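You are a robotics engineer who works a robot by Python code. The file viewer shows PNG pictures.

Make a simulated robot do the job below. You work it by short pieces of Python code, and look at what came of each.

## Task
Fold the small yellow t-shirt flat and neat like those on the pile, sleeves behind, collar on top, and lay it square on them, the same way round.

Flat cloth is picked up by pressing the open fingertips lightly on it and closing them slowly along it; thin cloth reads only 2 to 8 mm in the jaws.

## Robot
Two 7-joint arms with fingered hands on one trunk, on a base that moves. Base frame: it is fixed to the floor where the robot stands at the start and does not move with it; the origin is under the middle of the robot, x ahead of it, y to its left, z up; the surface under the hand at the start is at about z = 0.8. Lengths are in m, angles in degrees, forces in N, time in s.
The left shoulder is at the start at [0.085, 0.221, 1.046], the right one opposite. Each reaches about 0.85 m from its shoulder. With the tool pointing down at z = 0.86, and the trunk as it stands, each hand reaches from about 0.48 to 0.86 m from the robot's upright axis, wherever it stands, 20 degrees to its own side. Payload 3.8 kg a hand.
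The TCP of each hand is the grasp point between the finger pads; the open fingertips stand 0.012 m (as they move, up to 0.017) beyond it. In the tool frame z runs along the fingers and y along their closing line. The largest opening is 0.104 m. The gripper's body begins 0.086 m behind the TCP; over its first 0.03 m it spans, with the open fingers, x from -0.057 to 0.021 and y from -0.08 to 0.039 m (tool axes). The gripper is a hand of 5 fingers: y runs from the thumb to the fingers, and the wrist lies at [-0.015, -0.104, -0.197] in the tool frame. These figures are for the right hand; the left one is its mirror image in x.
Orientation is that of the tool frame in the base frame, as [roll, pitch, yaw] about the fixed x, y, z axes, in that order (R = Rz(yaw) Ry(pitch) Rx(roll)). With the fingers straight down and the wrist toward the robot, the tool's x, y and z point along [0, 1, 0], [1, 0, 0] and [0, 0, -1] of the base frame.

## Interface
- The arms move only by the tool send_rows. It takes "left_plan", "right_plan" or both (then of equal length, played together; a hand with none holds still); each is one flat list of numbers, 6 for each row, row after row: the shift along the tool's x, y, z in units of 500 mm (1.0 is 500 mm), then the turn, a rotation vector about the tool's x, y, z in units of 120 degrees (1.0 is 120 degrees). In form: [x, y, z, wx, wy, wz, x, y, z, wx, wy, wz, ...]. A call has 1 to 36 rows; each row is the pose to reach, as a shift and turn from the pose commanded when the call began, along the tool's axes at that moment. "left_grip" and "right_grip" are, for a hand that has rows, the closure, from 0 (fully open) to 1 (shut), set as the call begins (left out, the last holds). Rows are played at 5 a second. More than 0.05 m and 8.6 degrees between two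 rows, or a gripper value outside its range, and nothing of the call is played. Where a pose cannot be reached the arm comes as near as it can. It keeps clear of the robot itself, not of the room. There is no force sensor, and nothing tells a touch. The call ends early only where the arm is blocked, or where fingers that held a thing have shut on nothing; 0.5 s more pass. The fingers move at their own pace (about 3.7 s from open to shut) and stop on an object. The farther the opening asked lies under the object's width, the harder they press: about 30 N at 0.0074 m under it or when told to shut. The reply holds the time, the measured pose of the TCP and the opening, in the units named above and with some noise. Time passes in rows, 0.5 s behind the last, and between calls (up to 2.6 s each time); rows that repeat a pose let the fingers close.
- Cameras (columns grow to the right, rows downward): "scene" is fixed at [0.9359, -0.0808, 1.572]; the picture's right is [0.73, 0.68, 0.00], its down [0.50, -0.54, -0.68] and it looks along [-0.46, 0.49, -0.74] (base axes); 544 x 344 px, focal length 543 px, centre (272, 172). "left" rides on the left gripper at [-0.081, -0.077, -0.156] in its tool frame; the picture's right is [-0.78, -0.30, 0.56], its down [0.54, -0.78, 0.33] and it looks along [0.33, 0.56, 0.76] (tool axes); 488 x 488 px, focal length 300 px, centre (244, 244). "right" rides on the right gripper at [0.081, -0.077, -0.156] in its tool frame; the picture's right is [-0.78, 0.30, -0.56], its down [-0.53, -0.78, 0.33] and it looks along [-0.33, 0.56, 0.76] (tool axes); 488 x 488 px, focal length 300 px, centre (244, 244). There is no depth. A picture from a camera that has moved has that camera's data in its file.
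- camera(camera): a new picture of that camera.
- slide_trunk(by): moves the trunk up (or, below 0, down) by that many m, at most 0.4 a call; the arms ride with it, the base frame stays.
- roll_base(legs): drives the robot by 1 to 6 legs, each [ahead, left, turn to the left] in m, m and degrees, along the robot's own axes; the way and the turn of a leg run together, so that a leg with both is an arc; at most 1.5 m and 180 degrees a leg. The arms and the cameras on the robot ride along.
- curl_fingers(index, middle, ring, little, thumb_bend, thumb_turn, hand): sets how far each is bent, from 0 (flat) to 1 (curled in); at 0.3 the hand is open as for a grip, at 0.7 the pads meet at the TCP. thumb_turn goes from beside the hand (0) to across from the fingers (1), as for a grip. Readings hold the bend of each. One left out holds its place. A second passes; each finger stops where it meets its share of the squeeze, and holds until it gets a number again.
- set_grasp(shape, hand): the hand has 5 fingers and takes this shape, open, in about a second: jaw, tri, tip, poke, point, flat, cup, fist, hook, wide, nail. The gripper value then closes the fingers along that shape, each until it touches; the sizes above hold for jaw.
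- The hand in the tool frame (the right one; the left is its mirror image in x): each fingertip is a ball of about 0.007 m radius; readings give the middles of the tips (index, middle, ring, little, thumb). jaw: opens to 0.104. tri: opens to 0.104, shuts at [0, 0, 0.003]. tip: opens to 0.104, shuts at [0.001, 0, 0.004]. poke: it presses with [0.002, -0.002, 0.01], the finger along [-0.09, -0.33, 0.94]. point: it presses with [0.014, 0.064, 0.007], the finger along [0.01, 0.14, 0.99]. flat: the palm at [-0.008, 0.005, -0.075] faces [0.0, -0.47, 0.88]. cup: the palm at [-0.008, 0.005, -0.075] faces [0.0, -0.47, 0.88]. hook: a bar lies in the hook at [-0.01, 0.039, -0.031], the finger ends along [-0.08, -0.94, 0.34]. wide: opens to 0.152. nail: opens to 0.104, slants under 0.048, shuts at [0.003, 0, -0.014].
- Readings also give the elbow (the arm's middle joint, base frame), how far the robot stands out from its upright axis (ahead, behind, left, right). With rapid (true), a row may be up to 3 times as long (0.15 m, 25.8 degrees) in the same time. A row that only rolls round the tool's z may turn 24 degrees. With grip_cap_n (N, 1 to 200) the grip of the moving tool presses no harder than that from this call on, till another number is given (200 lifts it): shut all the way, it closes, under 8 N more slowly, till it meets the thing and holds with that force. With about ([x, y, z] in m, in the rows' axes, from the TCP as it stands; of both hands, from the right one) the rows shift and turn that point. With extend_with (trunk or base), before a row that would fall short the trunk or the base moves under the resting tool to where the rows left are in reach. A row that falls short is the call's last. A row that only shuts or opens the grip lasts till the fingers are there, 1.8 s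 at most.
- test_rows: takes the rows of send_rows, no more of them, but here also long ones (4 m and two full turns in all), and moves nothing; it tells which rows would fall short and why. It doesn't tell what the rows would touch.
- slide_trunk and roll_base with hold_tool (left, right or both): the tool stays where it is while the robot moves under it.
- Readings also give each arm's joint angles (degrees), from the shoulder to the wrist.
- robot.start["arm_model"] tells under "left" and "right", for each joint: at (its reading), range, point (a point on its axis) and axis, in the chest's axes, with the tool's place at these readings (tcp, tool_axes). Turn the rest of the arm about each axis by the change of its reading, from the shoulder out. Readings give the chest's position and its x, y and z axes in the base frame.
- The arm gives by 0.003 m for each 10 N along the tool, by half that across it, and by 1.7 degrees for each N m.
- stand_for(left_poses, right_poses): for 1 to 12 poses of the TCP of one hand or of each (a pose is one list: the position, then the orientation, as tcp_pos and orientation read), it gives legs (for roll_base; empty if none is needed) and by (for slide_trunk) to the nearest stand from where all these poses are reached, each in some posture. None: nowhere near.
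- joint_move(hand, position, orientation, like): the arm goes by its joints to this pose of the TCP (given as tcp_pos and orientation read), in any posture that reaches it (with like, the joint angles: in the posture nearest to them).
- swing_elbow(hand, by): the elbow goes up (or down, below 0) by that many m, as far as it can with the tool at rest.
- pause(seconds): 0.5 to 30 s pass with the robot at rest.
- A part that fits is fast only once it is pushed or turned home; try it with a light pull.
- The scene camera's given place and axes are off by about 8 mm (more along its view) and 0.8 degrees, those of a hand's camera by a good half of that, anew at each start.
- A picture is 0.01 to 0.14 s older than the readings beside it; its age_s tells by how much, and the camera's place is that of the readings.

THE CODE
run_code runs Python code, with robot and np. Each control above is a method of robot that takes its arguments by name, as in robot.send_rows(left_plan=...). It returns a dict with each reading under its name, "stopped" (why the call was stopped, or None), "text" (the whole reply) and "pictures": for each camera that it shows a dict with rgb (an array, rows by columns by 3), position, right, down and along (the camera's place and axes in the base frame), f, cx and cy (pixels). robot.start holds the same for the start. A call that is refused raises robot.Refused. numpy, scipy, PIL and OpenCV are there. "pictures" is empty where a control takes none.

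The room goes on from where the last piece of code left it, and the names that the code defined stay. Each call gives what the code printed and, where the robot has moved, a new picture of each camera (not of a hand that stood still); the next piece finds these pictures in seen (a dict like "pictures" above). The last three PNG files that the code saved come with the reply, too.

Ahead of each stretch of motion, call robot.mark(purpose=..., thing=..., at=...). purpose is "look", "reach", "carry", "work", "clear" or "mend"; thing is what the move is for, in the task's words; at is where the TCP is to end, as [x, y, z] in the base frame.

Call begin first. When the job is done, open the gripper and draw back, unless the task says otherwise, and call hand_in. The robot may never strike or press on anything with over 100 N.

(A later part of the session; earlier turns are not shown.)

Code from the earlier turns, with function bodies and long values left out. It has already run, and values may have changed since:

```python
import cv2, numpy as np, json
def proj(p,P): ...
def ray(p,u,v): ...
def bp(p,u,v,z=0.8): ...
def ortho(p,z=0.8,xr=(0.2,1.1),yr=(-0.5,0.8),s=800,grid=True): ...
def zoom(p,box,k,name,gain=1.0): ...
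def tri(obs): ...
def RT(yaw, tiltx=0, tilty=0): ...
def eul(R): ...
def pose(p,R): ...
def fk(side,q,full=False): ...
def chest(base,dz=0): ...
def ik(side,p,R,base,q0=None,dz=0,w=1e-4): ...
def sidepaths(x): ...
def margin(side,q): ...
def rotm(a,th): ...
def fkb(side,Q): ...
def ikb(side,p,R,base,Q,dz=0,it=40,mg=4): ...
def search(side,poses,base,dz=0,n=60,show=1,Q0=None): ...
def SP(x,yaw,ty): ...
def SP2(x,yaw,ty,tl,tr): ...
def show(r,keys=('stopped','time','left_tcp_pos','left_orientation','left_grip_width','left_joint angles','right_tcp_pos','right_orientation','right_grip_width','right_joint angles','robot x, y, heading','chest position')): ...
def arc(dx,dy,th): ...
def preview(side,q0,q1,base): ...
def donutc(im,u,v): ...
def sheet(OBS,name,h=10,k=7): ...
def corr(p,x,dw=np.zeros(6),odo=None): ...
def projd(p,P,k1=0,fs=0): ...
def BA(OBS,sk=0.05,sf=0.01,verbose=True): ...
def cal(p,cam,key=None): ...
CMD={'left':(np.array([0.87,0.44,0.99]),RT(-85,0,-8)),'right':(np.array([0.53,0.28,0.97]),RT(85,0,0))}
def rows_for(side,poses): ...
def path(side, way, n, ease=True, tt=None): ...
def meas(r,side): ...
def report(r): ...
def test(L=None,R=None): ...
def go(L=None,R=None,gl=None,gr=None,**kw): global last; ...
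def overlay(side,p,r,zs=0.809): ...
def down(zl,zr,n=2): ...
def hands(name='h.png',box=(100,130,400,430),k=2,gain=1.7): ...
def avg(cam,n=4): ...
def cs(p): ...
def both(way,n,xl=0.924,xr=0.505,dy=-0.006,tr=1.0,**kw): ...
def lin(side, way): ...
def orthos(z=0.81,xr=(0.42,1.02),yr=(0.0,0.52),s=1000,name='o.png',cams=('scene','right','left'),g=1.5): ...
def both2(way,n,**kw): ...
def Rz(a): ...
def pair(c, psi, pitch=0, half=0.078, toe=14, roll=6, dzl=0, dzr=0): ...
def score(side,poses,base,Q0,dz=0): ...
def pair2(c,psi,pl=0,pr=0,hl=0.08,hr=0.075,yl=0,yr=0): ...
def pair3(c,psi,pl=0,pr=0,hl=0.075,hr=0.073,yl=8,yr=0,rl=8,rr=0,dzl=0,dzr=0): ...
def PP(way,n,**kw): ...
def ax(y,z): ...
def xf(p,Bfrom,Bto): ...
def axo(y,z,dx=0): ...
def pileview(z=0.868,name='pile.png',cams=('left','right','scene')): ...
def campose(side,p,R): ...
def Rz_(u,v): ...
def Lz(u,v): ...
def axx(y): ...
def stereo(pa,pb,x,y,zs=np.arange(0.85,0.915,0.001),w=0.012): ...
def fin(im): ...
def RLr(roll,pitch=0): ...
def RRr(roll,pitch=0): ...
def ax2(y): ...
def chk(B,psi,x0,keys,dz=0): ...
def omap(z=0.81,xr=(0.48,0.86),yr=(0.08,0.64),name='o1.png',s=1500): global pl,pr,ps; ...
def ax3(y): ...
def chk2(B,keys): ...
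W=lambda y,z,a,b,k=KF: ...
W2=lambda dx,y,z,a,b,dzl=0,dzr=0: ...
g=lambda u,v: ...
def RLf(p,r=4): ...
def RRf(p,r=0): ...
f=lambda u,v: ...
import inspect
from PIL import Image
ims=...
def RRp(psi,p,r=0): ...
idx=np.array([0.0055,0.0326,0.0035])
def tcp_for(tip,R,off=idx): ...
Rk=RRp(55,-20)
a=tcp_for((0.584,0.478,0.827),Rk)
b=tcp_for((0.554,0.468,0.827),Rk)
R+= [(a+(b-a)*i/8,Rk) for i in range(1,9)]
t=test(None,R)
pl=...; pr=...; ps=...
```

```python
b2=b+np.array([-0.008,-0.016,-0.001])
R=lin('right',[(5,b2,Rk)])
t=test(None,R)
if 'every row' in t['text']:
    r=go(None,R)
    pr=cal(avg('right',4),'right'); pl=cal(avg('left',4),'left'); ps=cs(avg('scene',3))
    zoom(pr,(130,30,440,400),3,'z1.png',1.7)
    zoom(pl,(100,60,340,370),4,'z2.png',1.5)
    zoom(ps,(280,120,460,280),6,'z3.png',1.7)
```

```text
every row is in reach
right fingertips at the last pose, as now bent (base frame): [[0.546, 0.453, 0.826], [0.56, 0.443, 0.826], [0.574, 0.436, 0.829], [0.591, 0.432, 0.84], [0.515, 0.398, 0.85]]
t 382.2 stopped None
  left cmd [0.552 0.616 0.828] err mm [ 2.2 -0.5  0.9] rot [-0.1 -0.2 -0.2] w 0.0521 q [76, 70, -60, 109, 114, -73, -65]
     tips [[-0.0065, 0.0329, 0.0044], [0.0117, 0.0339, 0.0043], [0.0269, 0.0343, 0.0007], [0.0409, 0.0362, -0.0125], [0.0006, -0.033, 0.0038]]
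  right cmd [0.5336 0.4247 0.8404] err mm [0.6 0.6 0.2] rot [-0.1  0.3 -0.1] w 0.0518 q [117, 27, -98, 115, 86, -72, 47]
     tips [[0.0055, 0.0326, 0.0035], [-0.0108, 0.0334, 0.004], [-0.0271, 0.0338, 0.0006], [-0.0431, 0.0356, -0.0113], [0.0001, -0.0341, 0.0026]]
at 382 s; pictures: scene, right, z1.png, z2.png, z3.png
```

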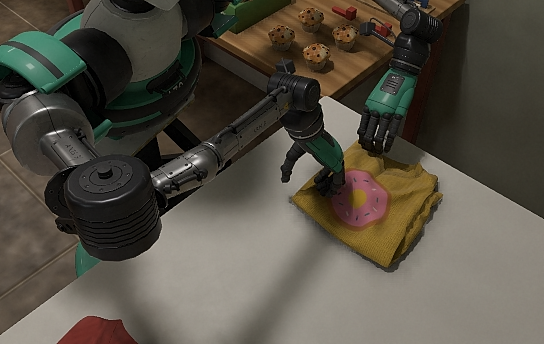

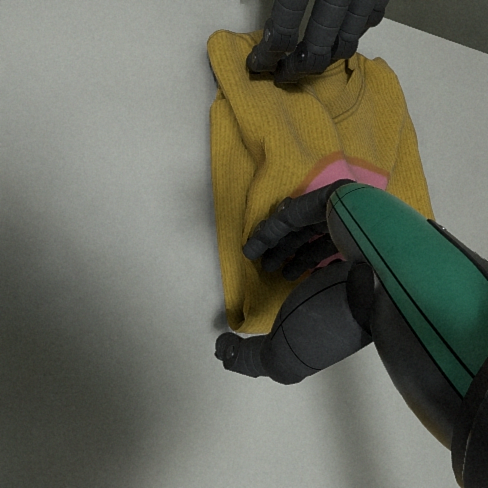

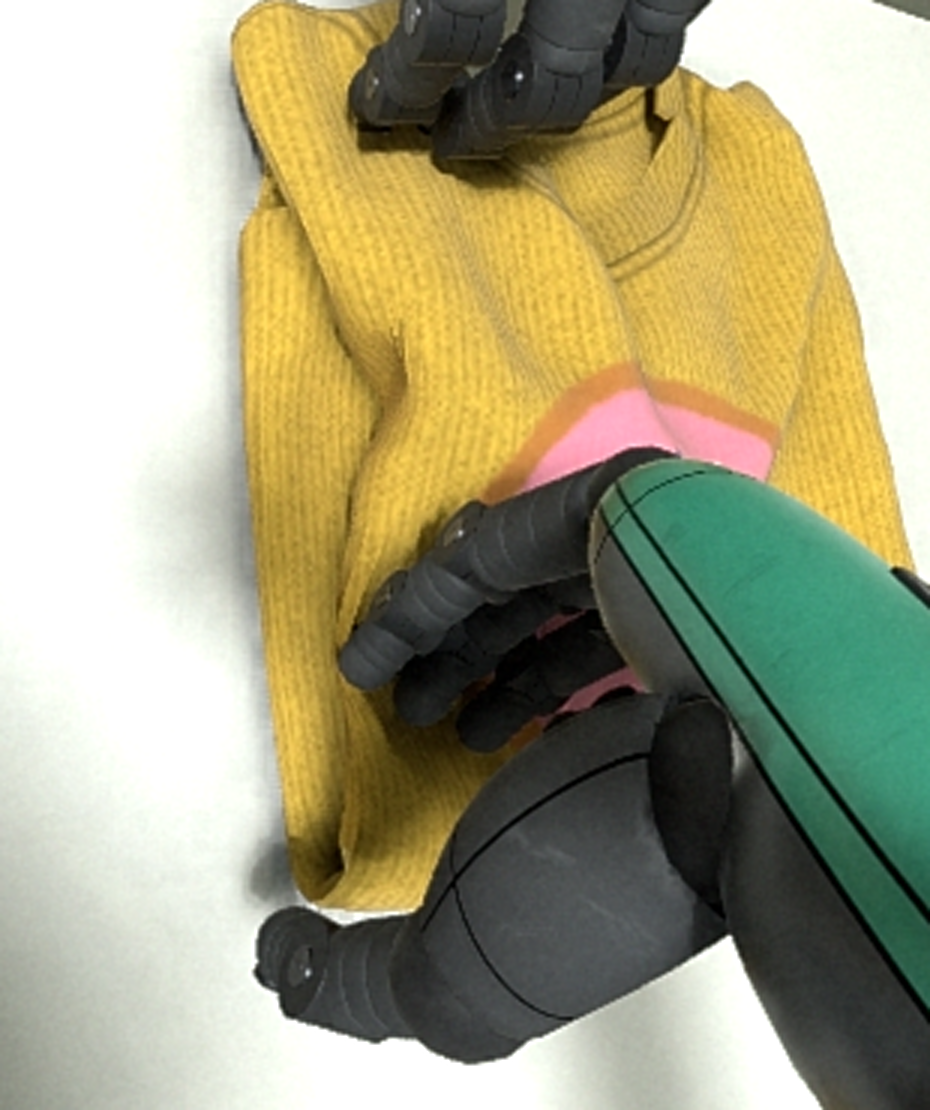

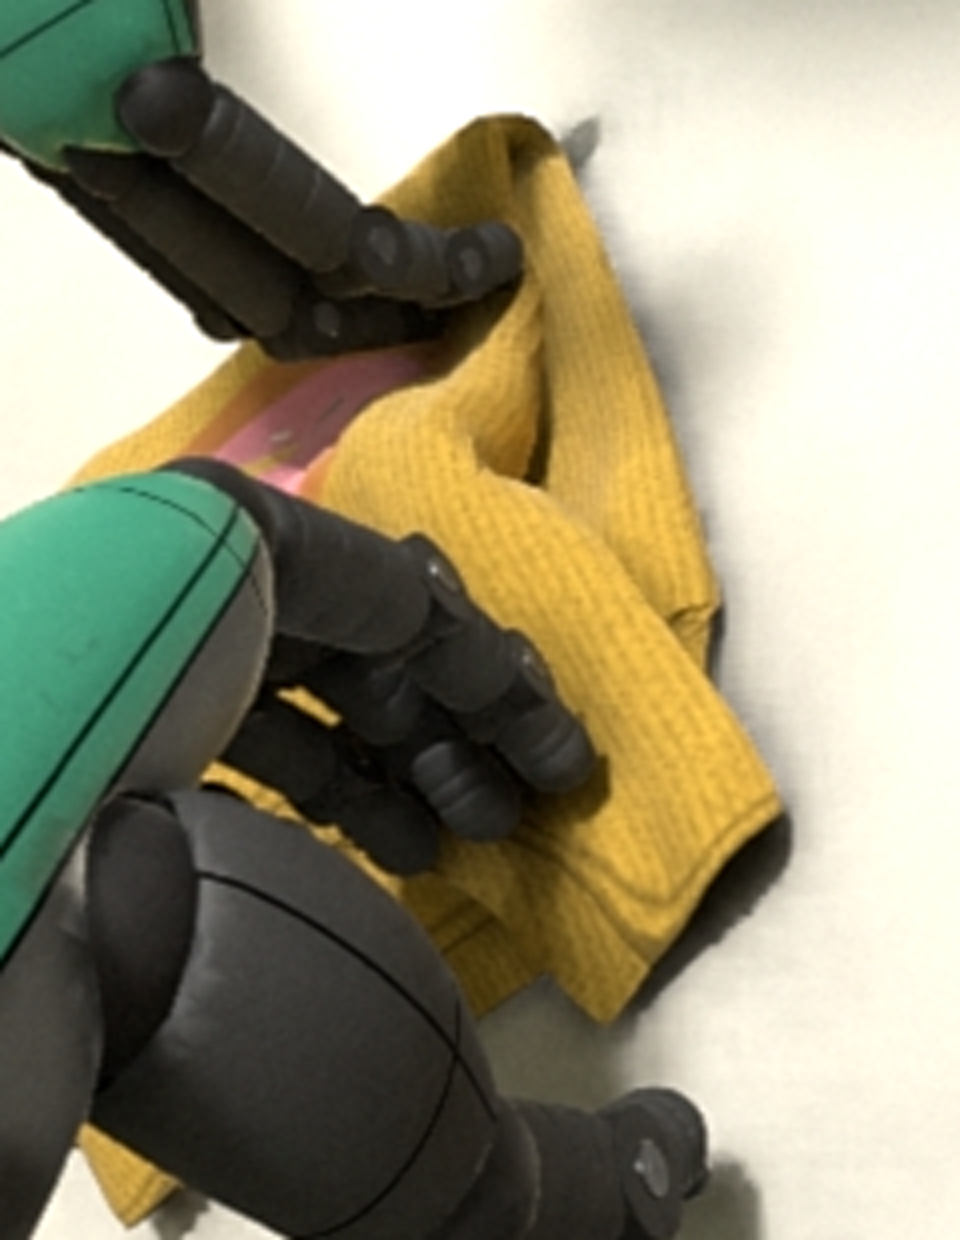

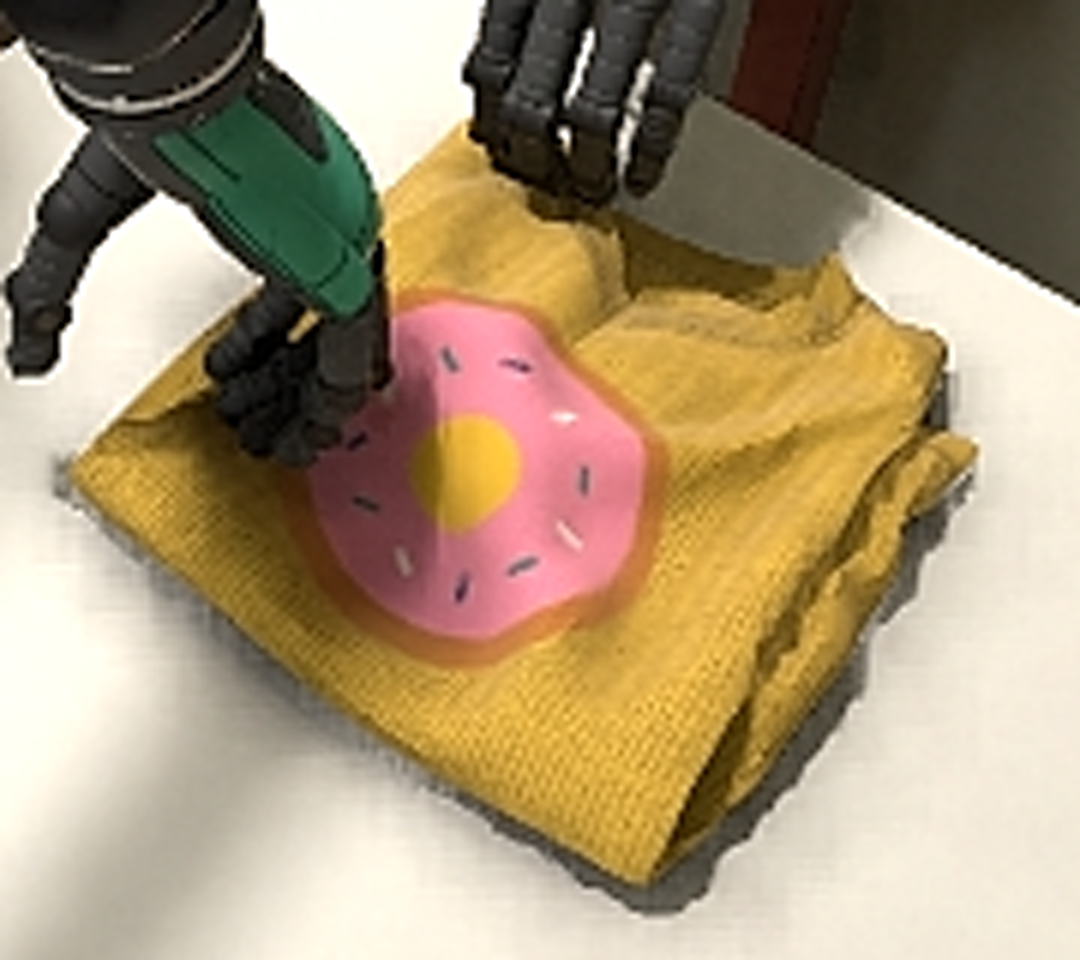

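```python
def RLp(psi,p,r=4): return pair3((0.6,0,0.9),psi,p,0,hl=0.08,hr=0.08,yl=0,rl=r)[0][1]
hL=(0.558,0.568,0.88); hR=(0.688,0.573,0.88)
L=path('left',[((0.552,0.614,0.862),RLp(96,-4,2)),(hL,RLp(95,-9,0))],15,tt=[0,0.45,1])
R=path('right',[((0.538,0.428,0.872),RRp(58,-18)),((0.62,0.49,0.895),RRp(80,-12)),(hR,RRp(95,-9))],15,tt=[0,0.22,0.6,1])
t=test(L,R)
if 'every row' in t['text']:
    robot.mark(purpose='reach',thing='small yellow t-shirt (collar end, all layers)',at=[0.558,0.566,0.82])
    r=go(L[:4],R[:4])
    r=go(L[4:],R[4:],0.05,0.05)
    omap(0.825,(0.48,0.80),(0.33,0.68),s=1500)
    im=np.array(Image.open('o1.png')); h=im.shape[0]//3
    Image.fromarray(np.hstack([im[:h],im[h:2*h],im[2*h:]])).save('o1.png')
    zoom(ps,(280,120,460,280),6,'z1.png',1.7)
    zoom(pl,(130,170,400,470),4,'z2.png',1.4)
```

```text
every row is in reach
left fingertips at the last pose, as now bent (base frame): [[0.556, 0.533, 0.882], [0.573, 0.535, 0.882], [0.589, 0.536, 0.885], [0.604, 0.537, 0.898], [0.557, 0.6, 0.872]]
right fingertips at the last pose, as now bent (base frame): [[0.68, 0.605, 0.871], [0.697, 0.606, 0.871], [0.713, 0.609, 0.874], [0.728, 0.614, 0.886], [0.691, 0.539, 0.882]]
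t 383.4 stopped None
  left cmd [0.552  0.6155 0.8474] err mm [ 2.  -0.1  0.5] rot [ 0.2 -0.1 -0.4] w 0.0521 q [78, 69, -58, 108, 116, -76, -64]
     tips [[-0.0065, 0.0329, 0.0044], [0.0117, 0.0339, 0.0043], [0.0269, 0.0343, 0.0007], [0.0409, 0.0362, -0.0125], [0.0006, -0.033, 0.0038]]
  right cmd [0.538  0.428  0.8721] err mm [0.3 0.6 0.1] rot [-0.3  0.1 -0.3] w 0.0518 q [118, 28, -94, 115, 89, -73, 43]
     tips [[0.0055, 0.0326, 0.0035], [-0.0108, 0.0334, 0.004], [-0.0271, 0.0338, 0.0006], [-0.0431, 0.0356, -0.0113], [0.0001, -0.0341, 0.0026]]
t 386.0 stopped None
  left cmd [0.558 0.568 0.88 ] err mm [ 1.8 -0.1  0.6] rot [ 0.1 -0.3 -0.1] w 0.0963 q [81, 64, -58, 107, 121, -77, -59]
     tips [[-0.0061, 0.0567, 0.0038], [0.0113, 0.0564, 0.0035], [0.0267, 0.0572, -0.0006], [0.0421, 0.0543, -0.0168], [-0.0003, -0.057, 0.0015]]
  right cmd [0.688 0.573 0.88 ] err mm [ 0.4  0.8 -0.3] rot [-0.   0.4 -0.1] w 0.0958 q [108, -4, -84, 47, 103, -72, -33]
     tips [[0.0066, 0.0521, 0.0051], [-0.0108, 0.0561, 0.0035], [-0.028, 0.0568, -0.0001], [-0.0424, 0.054, -0.0167], [0.0001, -0.0581, 0.0025]]
at 386 s; pictures: scene, right, left, o1.png, z1.png, z2.png
```

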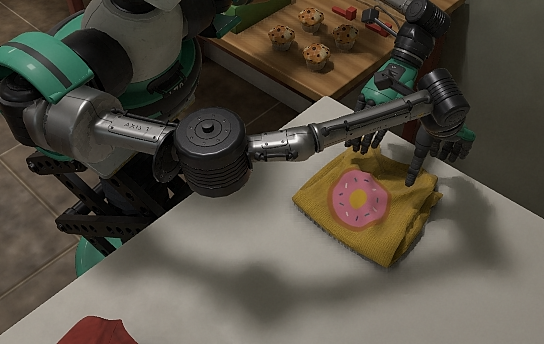

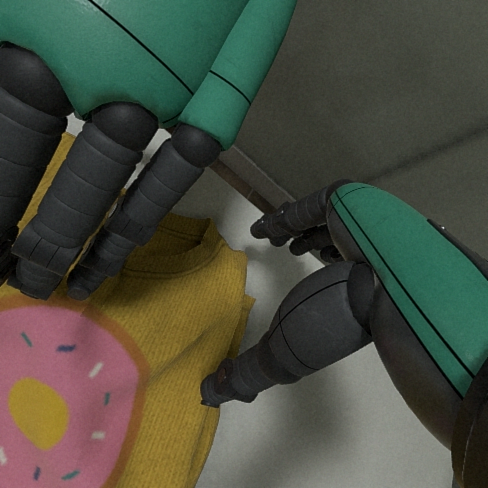

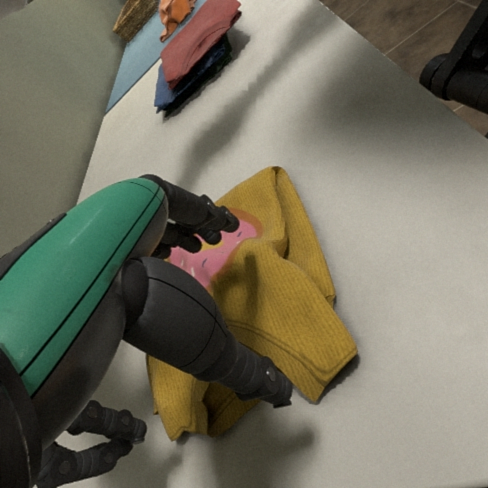

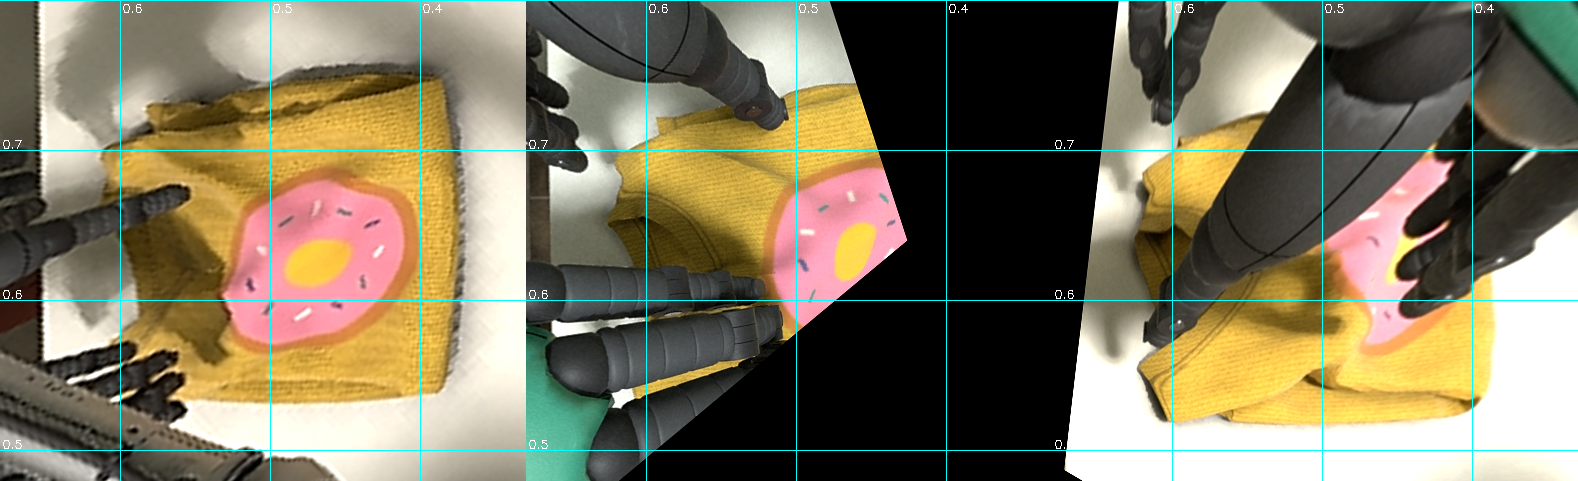

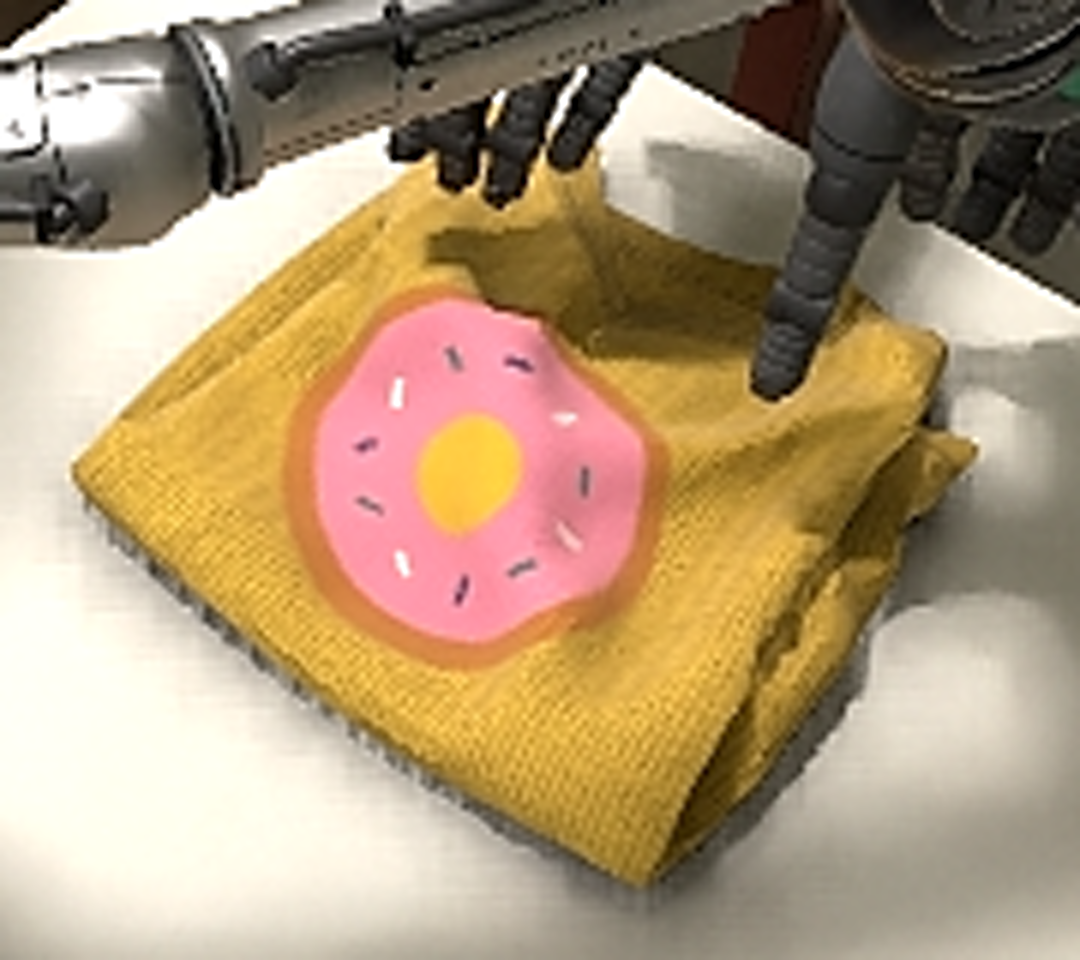

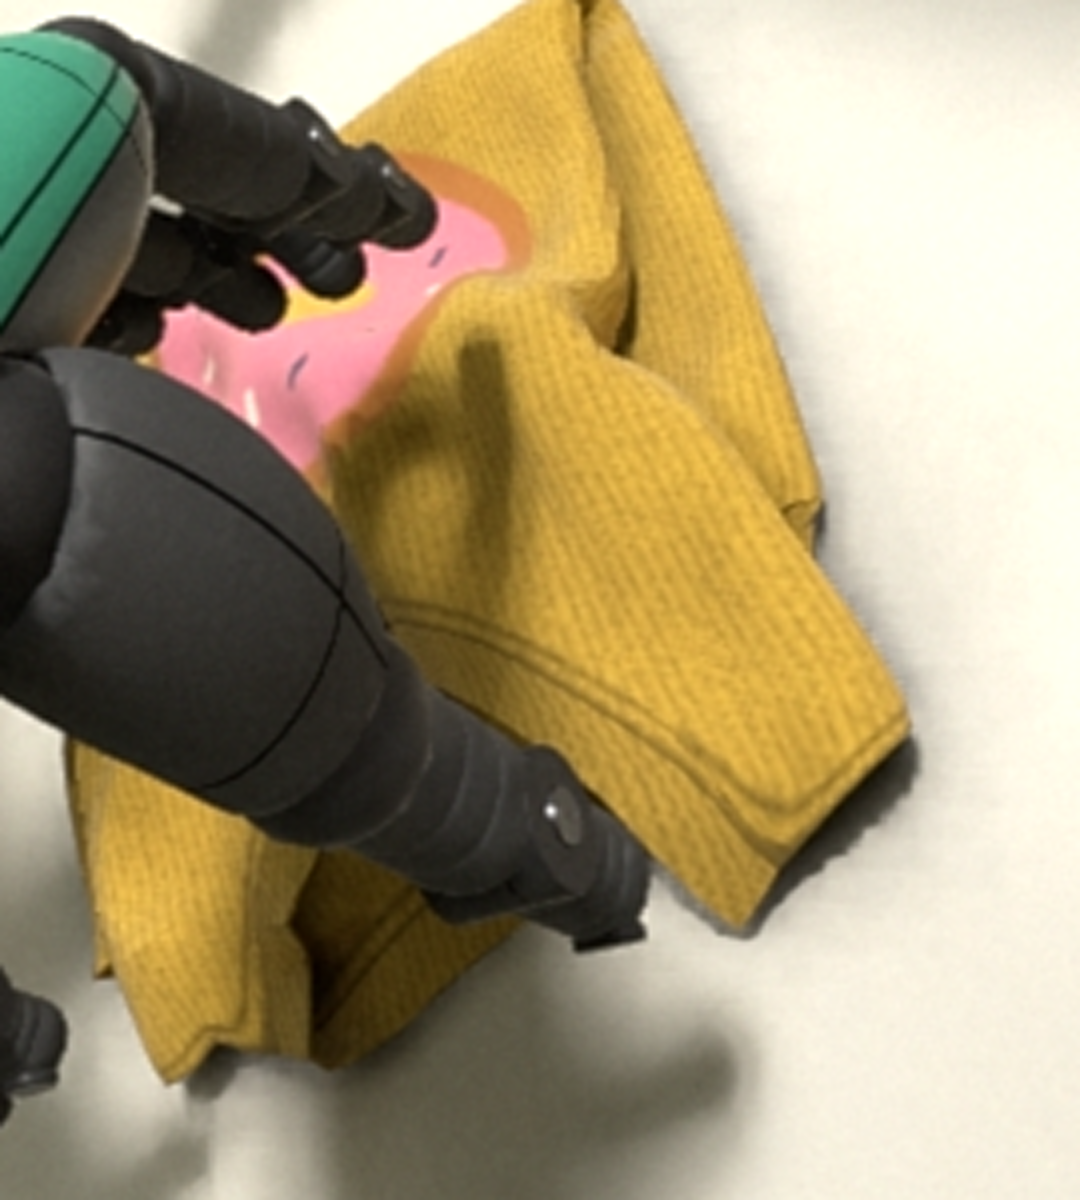

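```python
Z=lambda u,v:(130+u/4,170+v/4)
for nm,(u,v) in dict(ntip=(745,930),nsh=(908,720),nflap=(820,500),nhem=(816,545),fsh=(170,1080),fhem=(98,975),ftip=(330,1068),kink=(628,345)).items():
    print(nm,[np.round(bp(pl,*Z(u,v),z),3) for z in (0.803,0.812,0.825)])
zoom(pr,(120,180,300,360),6,'z1.png',1.7)
print(tri([(pl,*Z(170,1080)),(pr,243,252)]))
print(tri([(pl,*Z(98,975)),(pr,255,298)]))
print(tri([(pl,*Z(330,1068)),(pr,210,219)]))
```

```text
ntip [array([0.564, 0.619, 0.803]), array([0.56 , 0.62 , 0.812]), array([0.555, 0.623, 0.825])]
nsh [array([0.524, 0.595, 0.803]), array([0.522, 0.597, 0.812]), array([0.519, 0.601, 0.825])]
nflap [array([0.525, 0.55 , 0.803]), array([0.523, 0.555, 0.812]), array([0.52 , 0.561, 0.825])]
nhem [array([0.529, 0.559, 0.803]), array([0.527, 0.563, 0.812]), array([0.523, 0.569, 0.825])]
fsh [array([0.707, 0.615, 0.803]), array([0.698, 0.617, 0.812]), array([0.683, 0.62 , 0.825])]
fhem [array([0.733, 0.588, 0.803]), array([0.722, 0.591, 0.812]), array([0.707, 0.596, 0.825])]
ftip [array([0.66 , 0.621, 0.803]), array([0.653, 0.623, 0.812]), array([0.641, 0.625, 0.825])]
kink [array([0.555, 0.494, 0.803]), array([0.552, 0.501, 0.812]), array([0.546, 0.511, 0.825])]
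(array([0.6905, 0.6201, 0.8213]), [array([-2.6,  2.7]), array([-3. ,  0.7])])
(array([0.7226, 0.5942, 0.8157]), [array([-3.5,  3.2]), array([-4.2,  0.9])])
(array([0.6505, 0.6259, 0.8183]), [array([-3.2,  3.8]), array([-3.9,  0.7])])
at 386 s; pictures: z1.png
```

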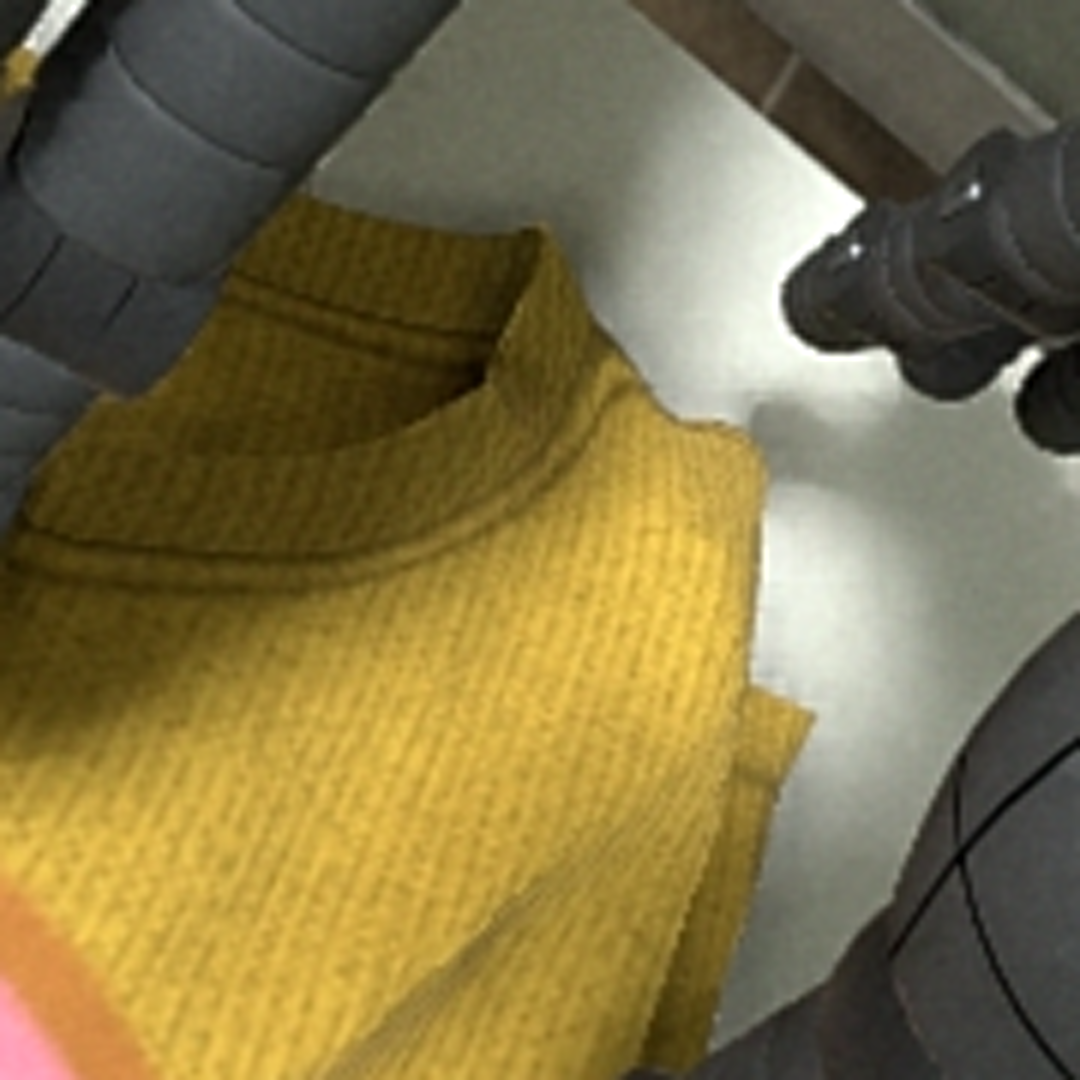

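```python
def tipsg(g,side):
    s=1 if side=='right' else -1
    return np.array([-0.003*s,0.0592-0.0525*g,0.004]),np.array([0,-0.060+0.052*g,0.0025])   # mid of index/middle, thumb
def plow(side,pin,zp,g,psi=95,pmin=-26):
    f,th=tipsg(g,side)
    a,b=(f,th) if side=='left' else (th,f)    # a: pin (-y side), b: plough (+y side)
    best=None
    for p in np.arange(pmin,5,0.1):
        R=RLp(psi,p,0) if side=='left' else RRp(psi,p,0)
        e=abs(pin[2]+(R@(b-a))[2]-zp)
        if best is None or e<best[0]: best=(e,p,R)
    R=best[2]; P=np.array(pin)-R@a
    return P,R,round(best[1],1),P+R@b
pinL=np.array([0.567,0.512,0.8245]); pinR=np.array([0.691,0.521,0.823])
for g in (0.05,0.3,0.5,0.7,0.8):
    a_=plow('left',pinL,0.808,g); b_=plow('right',pinR,0.810,g)
    print(g,a_[0].round(4),a_[2],a_[3].round(4),'|',b_[0].round(4),b_[2],b_[3].round(4))
a_=plow('left',pinL,0.808,0.05); b_=plow('right',pinR,0.810,0.05)
L=path('left',[(a_[0]+[0,0,0.02],a_[1]),(a_[0],a_[1])],8); R=path('right',[(b_[0]+[0,0,0.02],b_[1]),(b_[0],b_[1])],8)
L2=[plow('left',pinL,0.808,g)[:2] for g in np.linspace(0.05,0.72,12)]; R2=[plow('right',pinR,0.810,g)[:2] for g in np.linspace(0.05,0.72,12)]
t=test(L+L2,R+R2)
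if 'every row' in t['text']:
    r=go(L,R)
    pr=cal(avg('right',4),'right'); pl=cal(avg('left',4),'left'); ps=cs(avg('scene',3))
    zoom(pr,(60,130,380,460),3,'z1.png',1.7)
    zoom(pl,(130,110,400,450),3,'z2.png',1.5)
```

```text
0.05 [0.5591 0.568  0.8195] -9.1 [0.5542 0.6241 0.808 ] | [0.686  0.5781 0.8197] -5.8 [0.6841 0.6341 0.81  ]
0.3 [0.5602 0.5549 0.8195] -11.8 [0.5565 0.5977 0.808 ] | [0.6871 0.5652 0.8197] -7.5 [0.6864 0.6078 0.81  ]
0.5 [0.5612 0.5444 0.8195] -15.5 [0.5584 0.5764 0.8081] | [0.688  0.5548 0.8196] -9.9 [0.6883 0.5867 0.81  ]
0.7 [0.5621 0.5339 0.8194] -22.9 [0.5603 0.5546 0.808 ] | [0.689  0.5444 0.8195] -14.5 [0.6901 0.5653 0.81  ]
0.8 [0.5625 0.5289 0.8206] -26.0 [0.5612 0.5443 0.8102] | [0.6894 0.5391 0.8194] -19.0 [0.6911 0.5543 0.81  ]
every row is in reach
left fingertips at the last pose, as now bent (base frame): [[0.562, 0.479, 0.839], [0.579, 0.48, 0.839], [0.595, 0.482, 0.843], [0.609, 0.493, 0.858], [0.56, 0.583, 0.795]]
right fingertips at the last pose, as now bent (base frame): [[0.679, 0.592, 0.801], [0.696, 0.597, 0.801], [0.713, 0.601, 0.804], [0.727, 0.604, 0.821], [0.694, 0.487, 0.833]]
t 388.2 stopped None
  left cmd [0.5591 0.568  0.8195] err mm [ 1.9 -0.7  0.5] rot [ 0.1 -0.3 -0.1] w 0.0963 q [74, 64, -60, 106, 118, -72, -64]
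     tips [[-0.0061, 0.0567, 0.0038], [0.0113, 0.0564, 0.0035], [0.0267, 0.0572, -0.0006], [0.0421, 0.0543, -0.0168], [-0.0003, -0.057, 0.0015]]
  right cmd [0.686  0.5781 0.8197] err mm [ 0.8 -0.2  1.1] rot [ 0.1  0.2 -0.2] w 0.0955 q [102, -2, -87, 51, 102, -64, -34]
     tips [[0.0066, 0.0521, 0.0051], [-0.0108, 0.0561, 0.0035], [-0.028, 0.0568, -0.0001], [-0.0424, 0.054, -0.0167], [0.0001, -0.0581, 0.0025]]
at 389 s; pictures: scene, right, left, z1.png, z2.png
```

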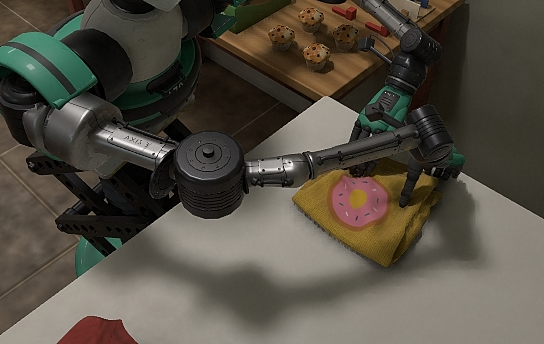

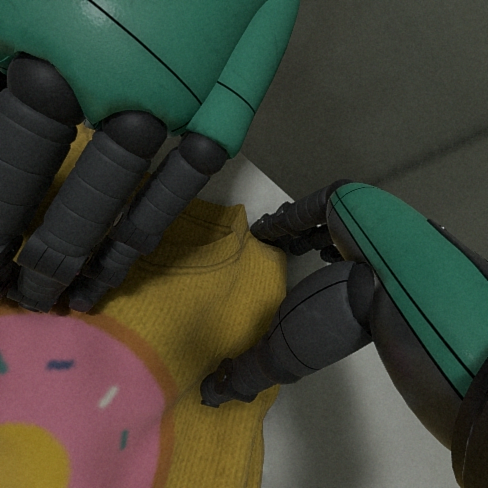

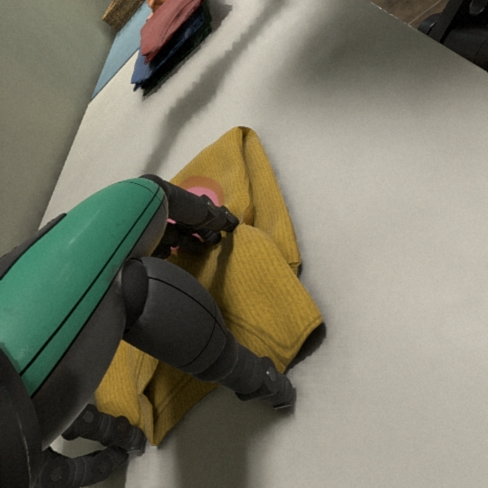

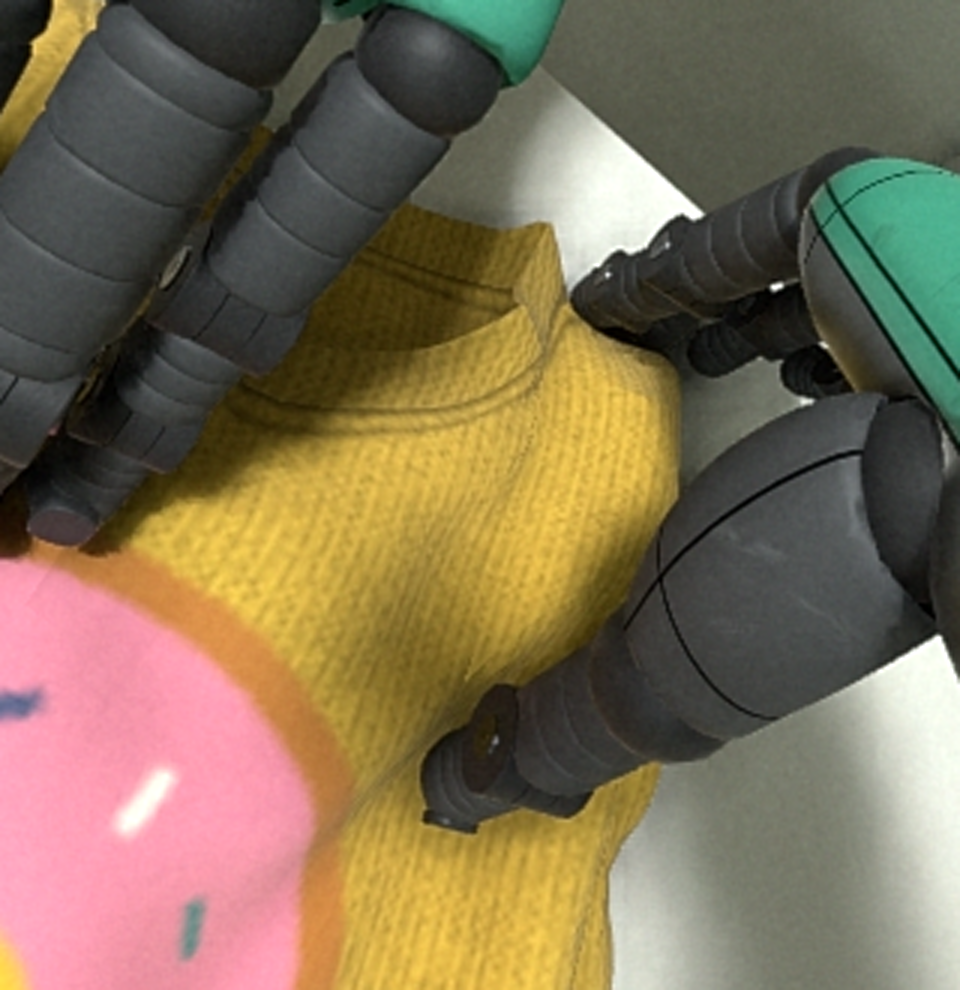

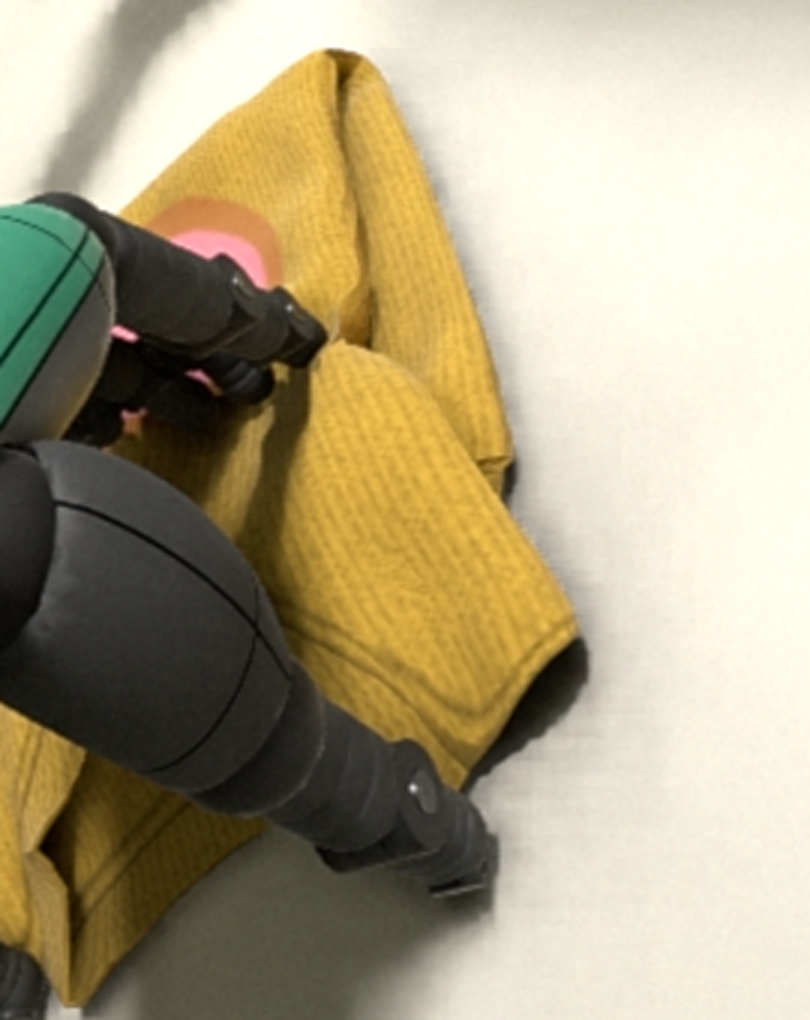

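```python
pinL=np.array([0.567,0.512,0.8225]); pinR=np.array([0.691,0.521,0.8205])
gs=np.linspace(0.05,0.5,9)[1:]
L=[plow('left',pinL,0.8075,g)[:2] for g in gs]; R=[plow('right',pinR,0.810,g)[:2] for g in gs]
t=test(L,R)
if 'every row' in t['text']:
    r=go(L,R,0.5,0.5)
    pr=cal(avg('right',4),'right'); pl=cal(avg('left',4),'left'); ps=cs(avg('scene',3))
    zoom(pr,(60,130,380,460),3,'z1.png',1.7)
    zoom(pl,(130,110,400,450),3,'z2.png',1.5)
    zoom(ps,(280,120,480,280),5,'z3.png',1.7)
```

```text
every row is in reach
left fingertips at the last pose, as now bent (base frame): [[0.561, 0.488, 0.829], [0.578, 0.489, 0.829], [0.594, 0.491, 0.833], [0.609, 0.499, 0.849], [0.558, 0.598, 0.803]]
right fingertips at the last pose, as now bent (base frame): [[0.678, 0.605, 0.806], [0.695, 0.611, 0.807], [0.711, 0.614, 0.81], [0.727, 0.614, 0.828], [0.693, 0.498, 0.824]]
t 390.7 stopped None
  left cmd [0.5611 0.5445 0.8183] err mm [ 1.5 -0.7  0.7] rot [ 0.1 -0.3 -0.3] w 0.0235 q [72, 62, -59, 106, 121, -69, -66]
     tips [[-0.0062, 0.0156, 0.0047], [0.0111, 0.018, 0.0029], [0.0272, 0.0144, 0.0008], [0.0422, 0.0149, -0.0118], [0.0009, -0.0181, 0.002]]
  right cmd [0.688  0.5549 0.8184] err mm [-0.1  0.1  0.4] rot [-0.2  0.2 -0.2] w 0.0244 q [102, 2, -87, 56, 101, -65, -32]
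     tips [[0.0056, 0.0185, 0.004], [-0.011, 0.0178, 0.0033], [-0.0275, 0.0134, -0.0005], [-0.0433, 0.0155, -0.0124], [0.0012, -0.0165, 0.0018]]
at 391 s; pictures: scene, right, left, z1.png, z2.png, z3.png
```

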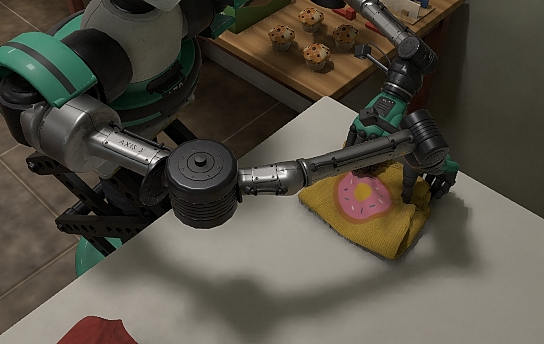

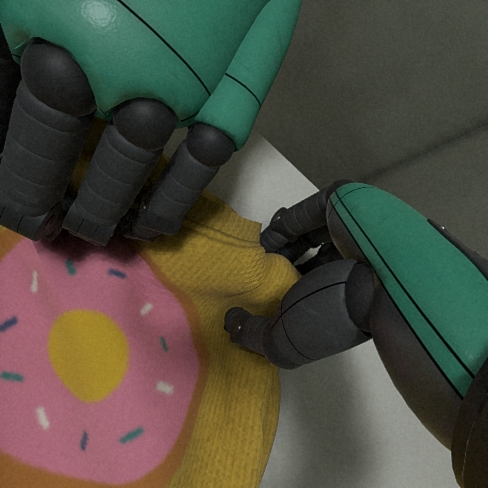

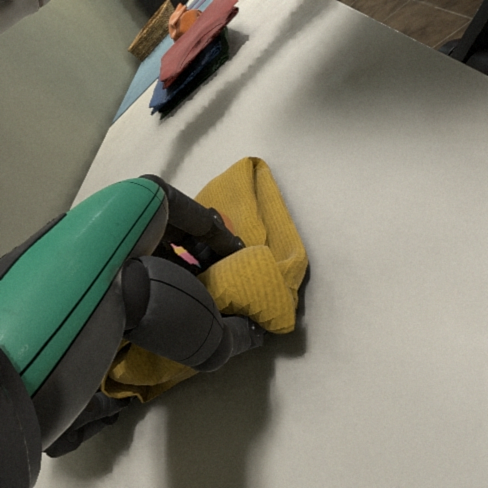

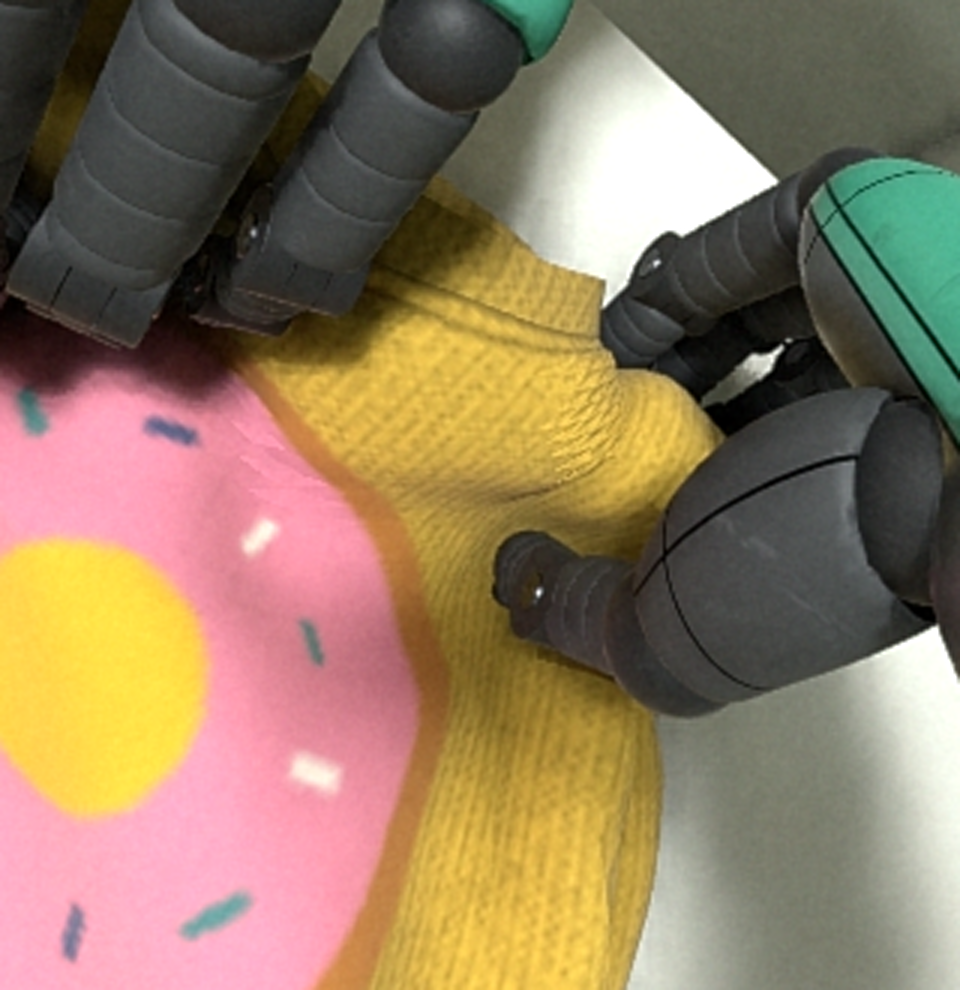

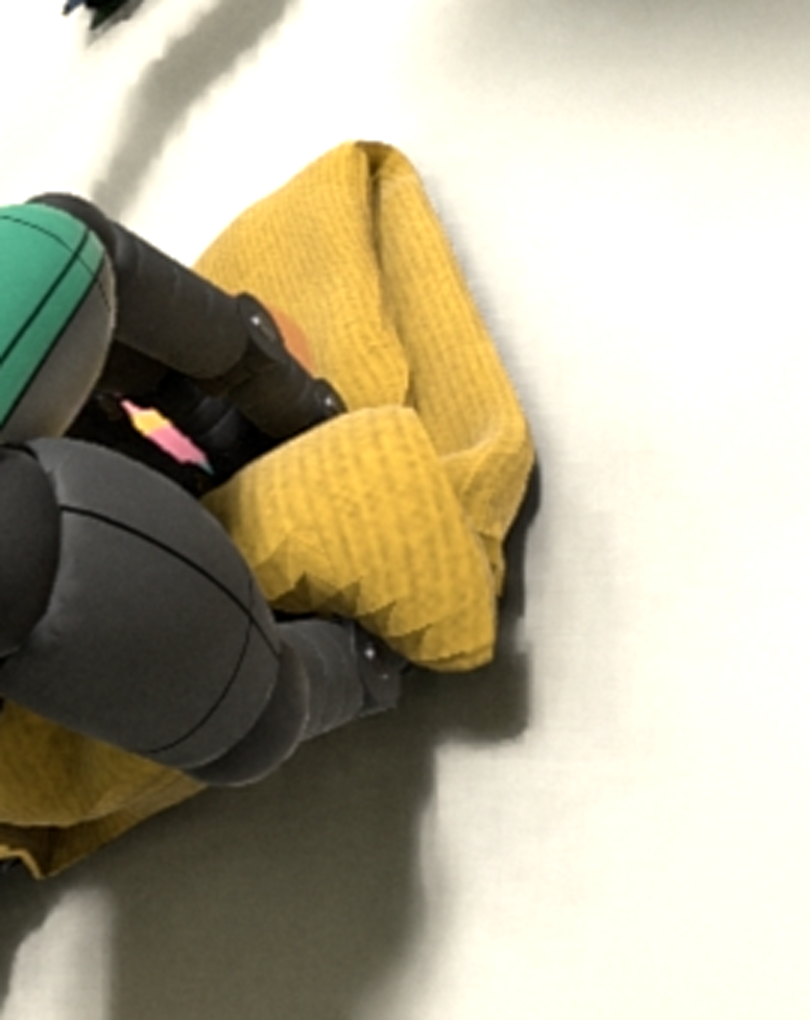

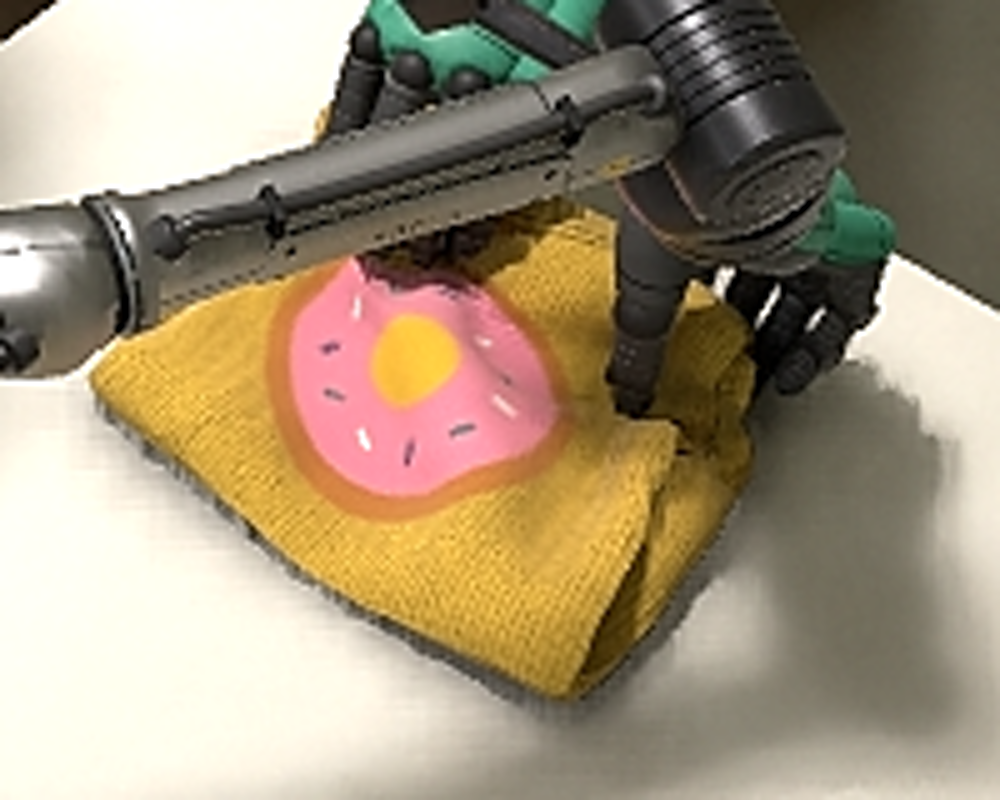

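```python
pL,RL_=CMD['left']; pR,RR_=CMD['right']
L=lin('left',[(3,pL,RL_),(7,pL+[0,-0.008,0.045],RLp(95,-14,0))])
R=lin('right',[(3,pR,RR_),(7,pR+[0.001,-0.008,0.045],RRp(95,-10))])
t=test(L,R)
if 'every row' in t['text']:
    robot.mark(purpose='carry',thing='small yellow t-shirt (folded) to the pile',at=[0.62,-0.03,0.90])
    r=go(L,R,1.0,1.0)
    pr=cal(avg('right',4),'right'); pl=cal(avg('left',4),'left'); ps=cs(avg('scene',3))
    zoom(pr,(60,130,380,460),3,'z1.png',1.7)
    zoom(pl,(60,130,380,450),3,'z2.png',1.5)
    zoom(ps,(280,100,480,280),5,'z3.png',1.7)
```

```text
every row is in reach
left fingertips at the last pose, as now bent (base frame): [[0.558, 0.52, 0.864], [0.575, 0.519, 0.865], [0.591, 0.526, 0.866], [0.605, 0.528, 0.879], [0.561, 0.553, 0.857]]
right fingertips at the last pose, as now bent (base frame): [[0.682, 0.564, 0.856], [0.699, 0.565, 0.857], [0.716, 0.562, 0.86], [0.731, 0.568, 0.872], [0.69, 0.529, 0.864]]
t 393.9 stopped None
  left cmd [0.5611 0.5365 0.8633] err mm [ 1.7 -1.1  0.6] rot [ 0.  -0.3 -0.3] w 0.002 q [77, 62, -58, 108, 122, -71, -60]
     tips [[-0.0059, 0.0116, 0.0049], [0.0133, 0.0103, 0.0053], [0.0286, 0.0055, 0.0011], [0.0416, 0.0043, -0.0118], [0.0, -0.0098, 0.0026]]
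  right cmd [0.689  0.5469 0.8634] err mm [ 0.5  0.1 -0. ] rot [-0.   0.3 -0.2] w 0.005 q [106, 2, -85, 55, 102, -71, -31]
     tips [[0.0091, 0.0123, 0.0049], [-0.0103, 0.0118, 0.005], [-0.0277, 0.0046, 0.0013], [-0.0435, 0.0061, -0.0117], [0.0024, -0.0099, 0.0017]]
at 399 s; pictures: scene, right, left, z1.png, z2.png, z3.png
```

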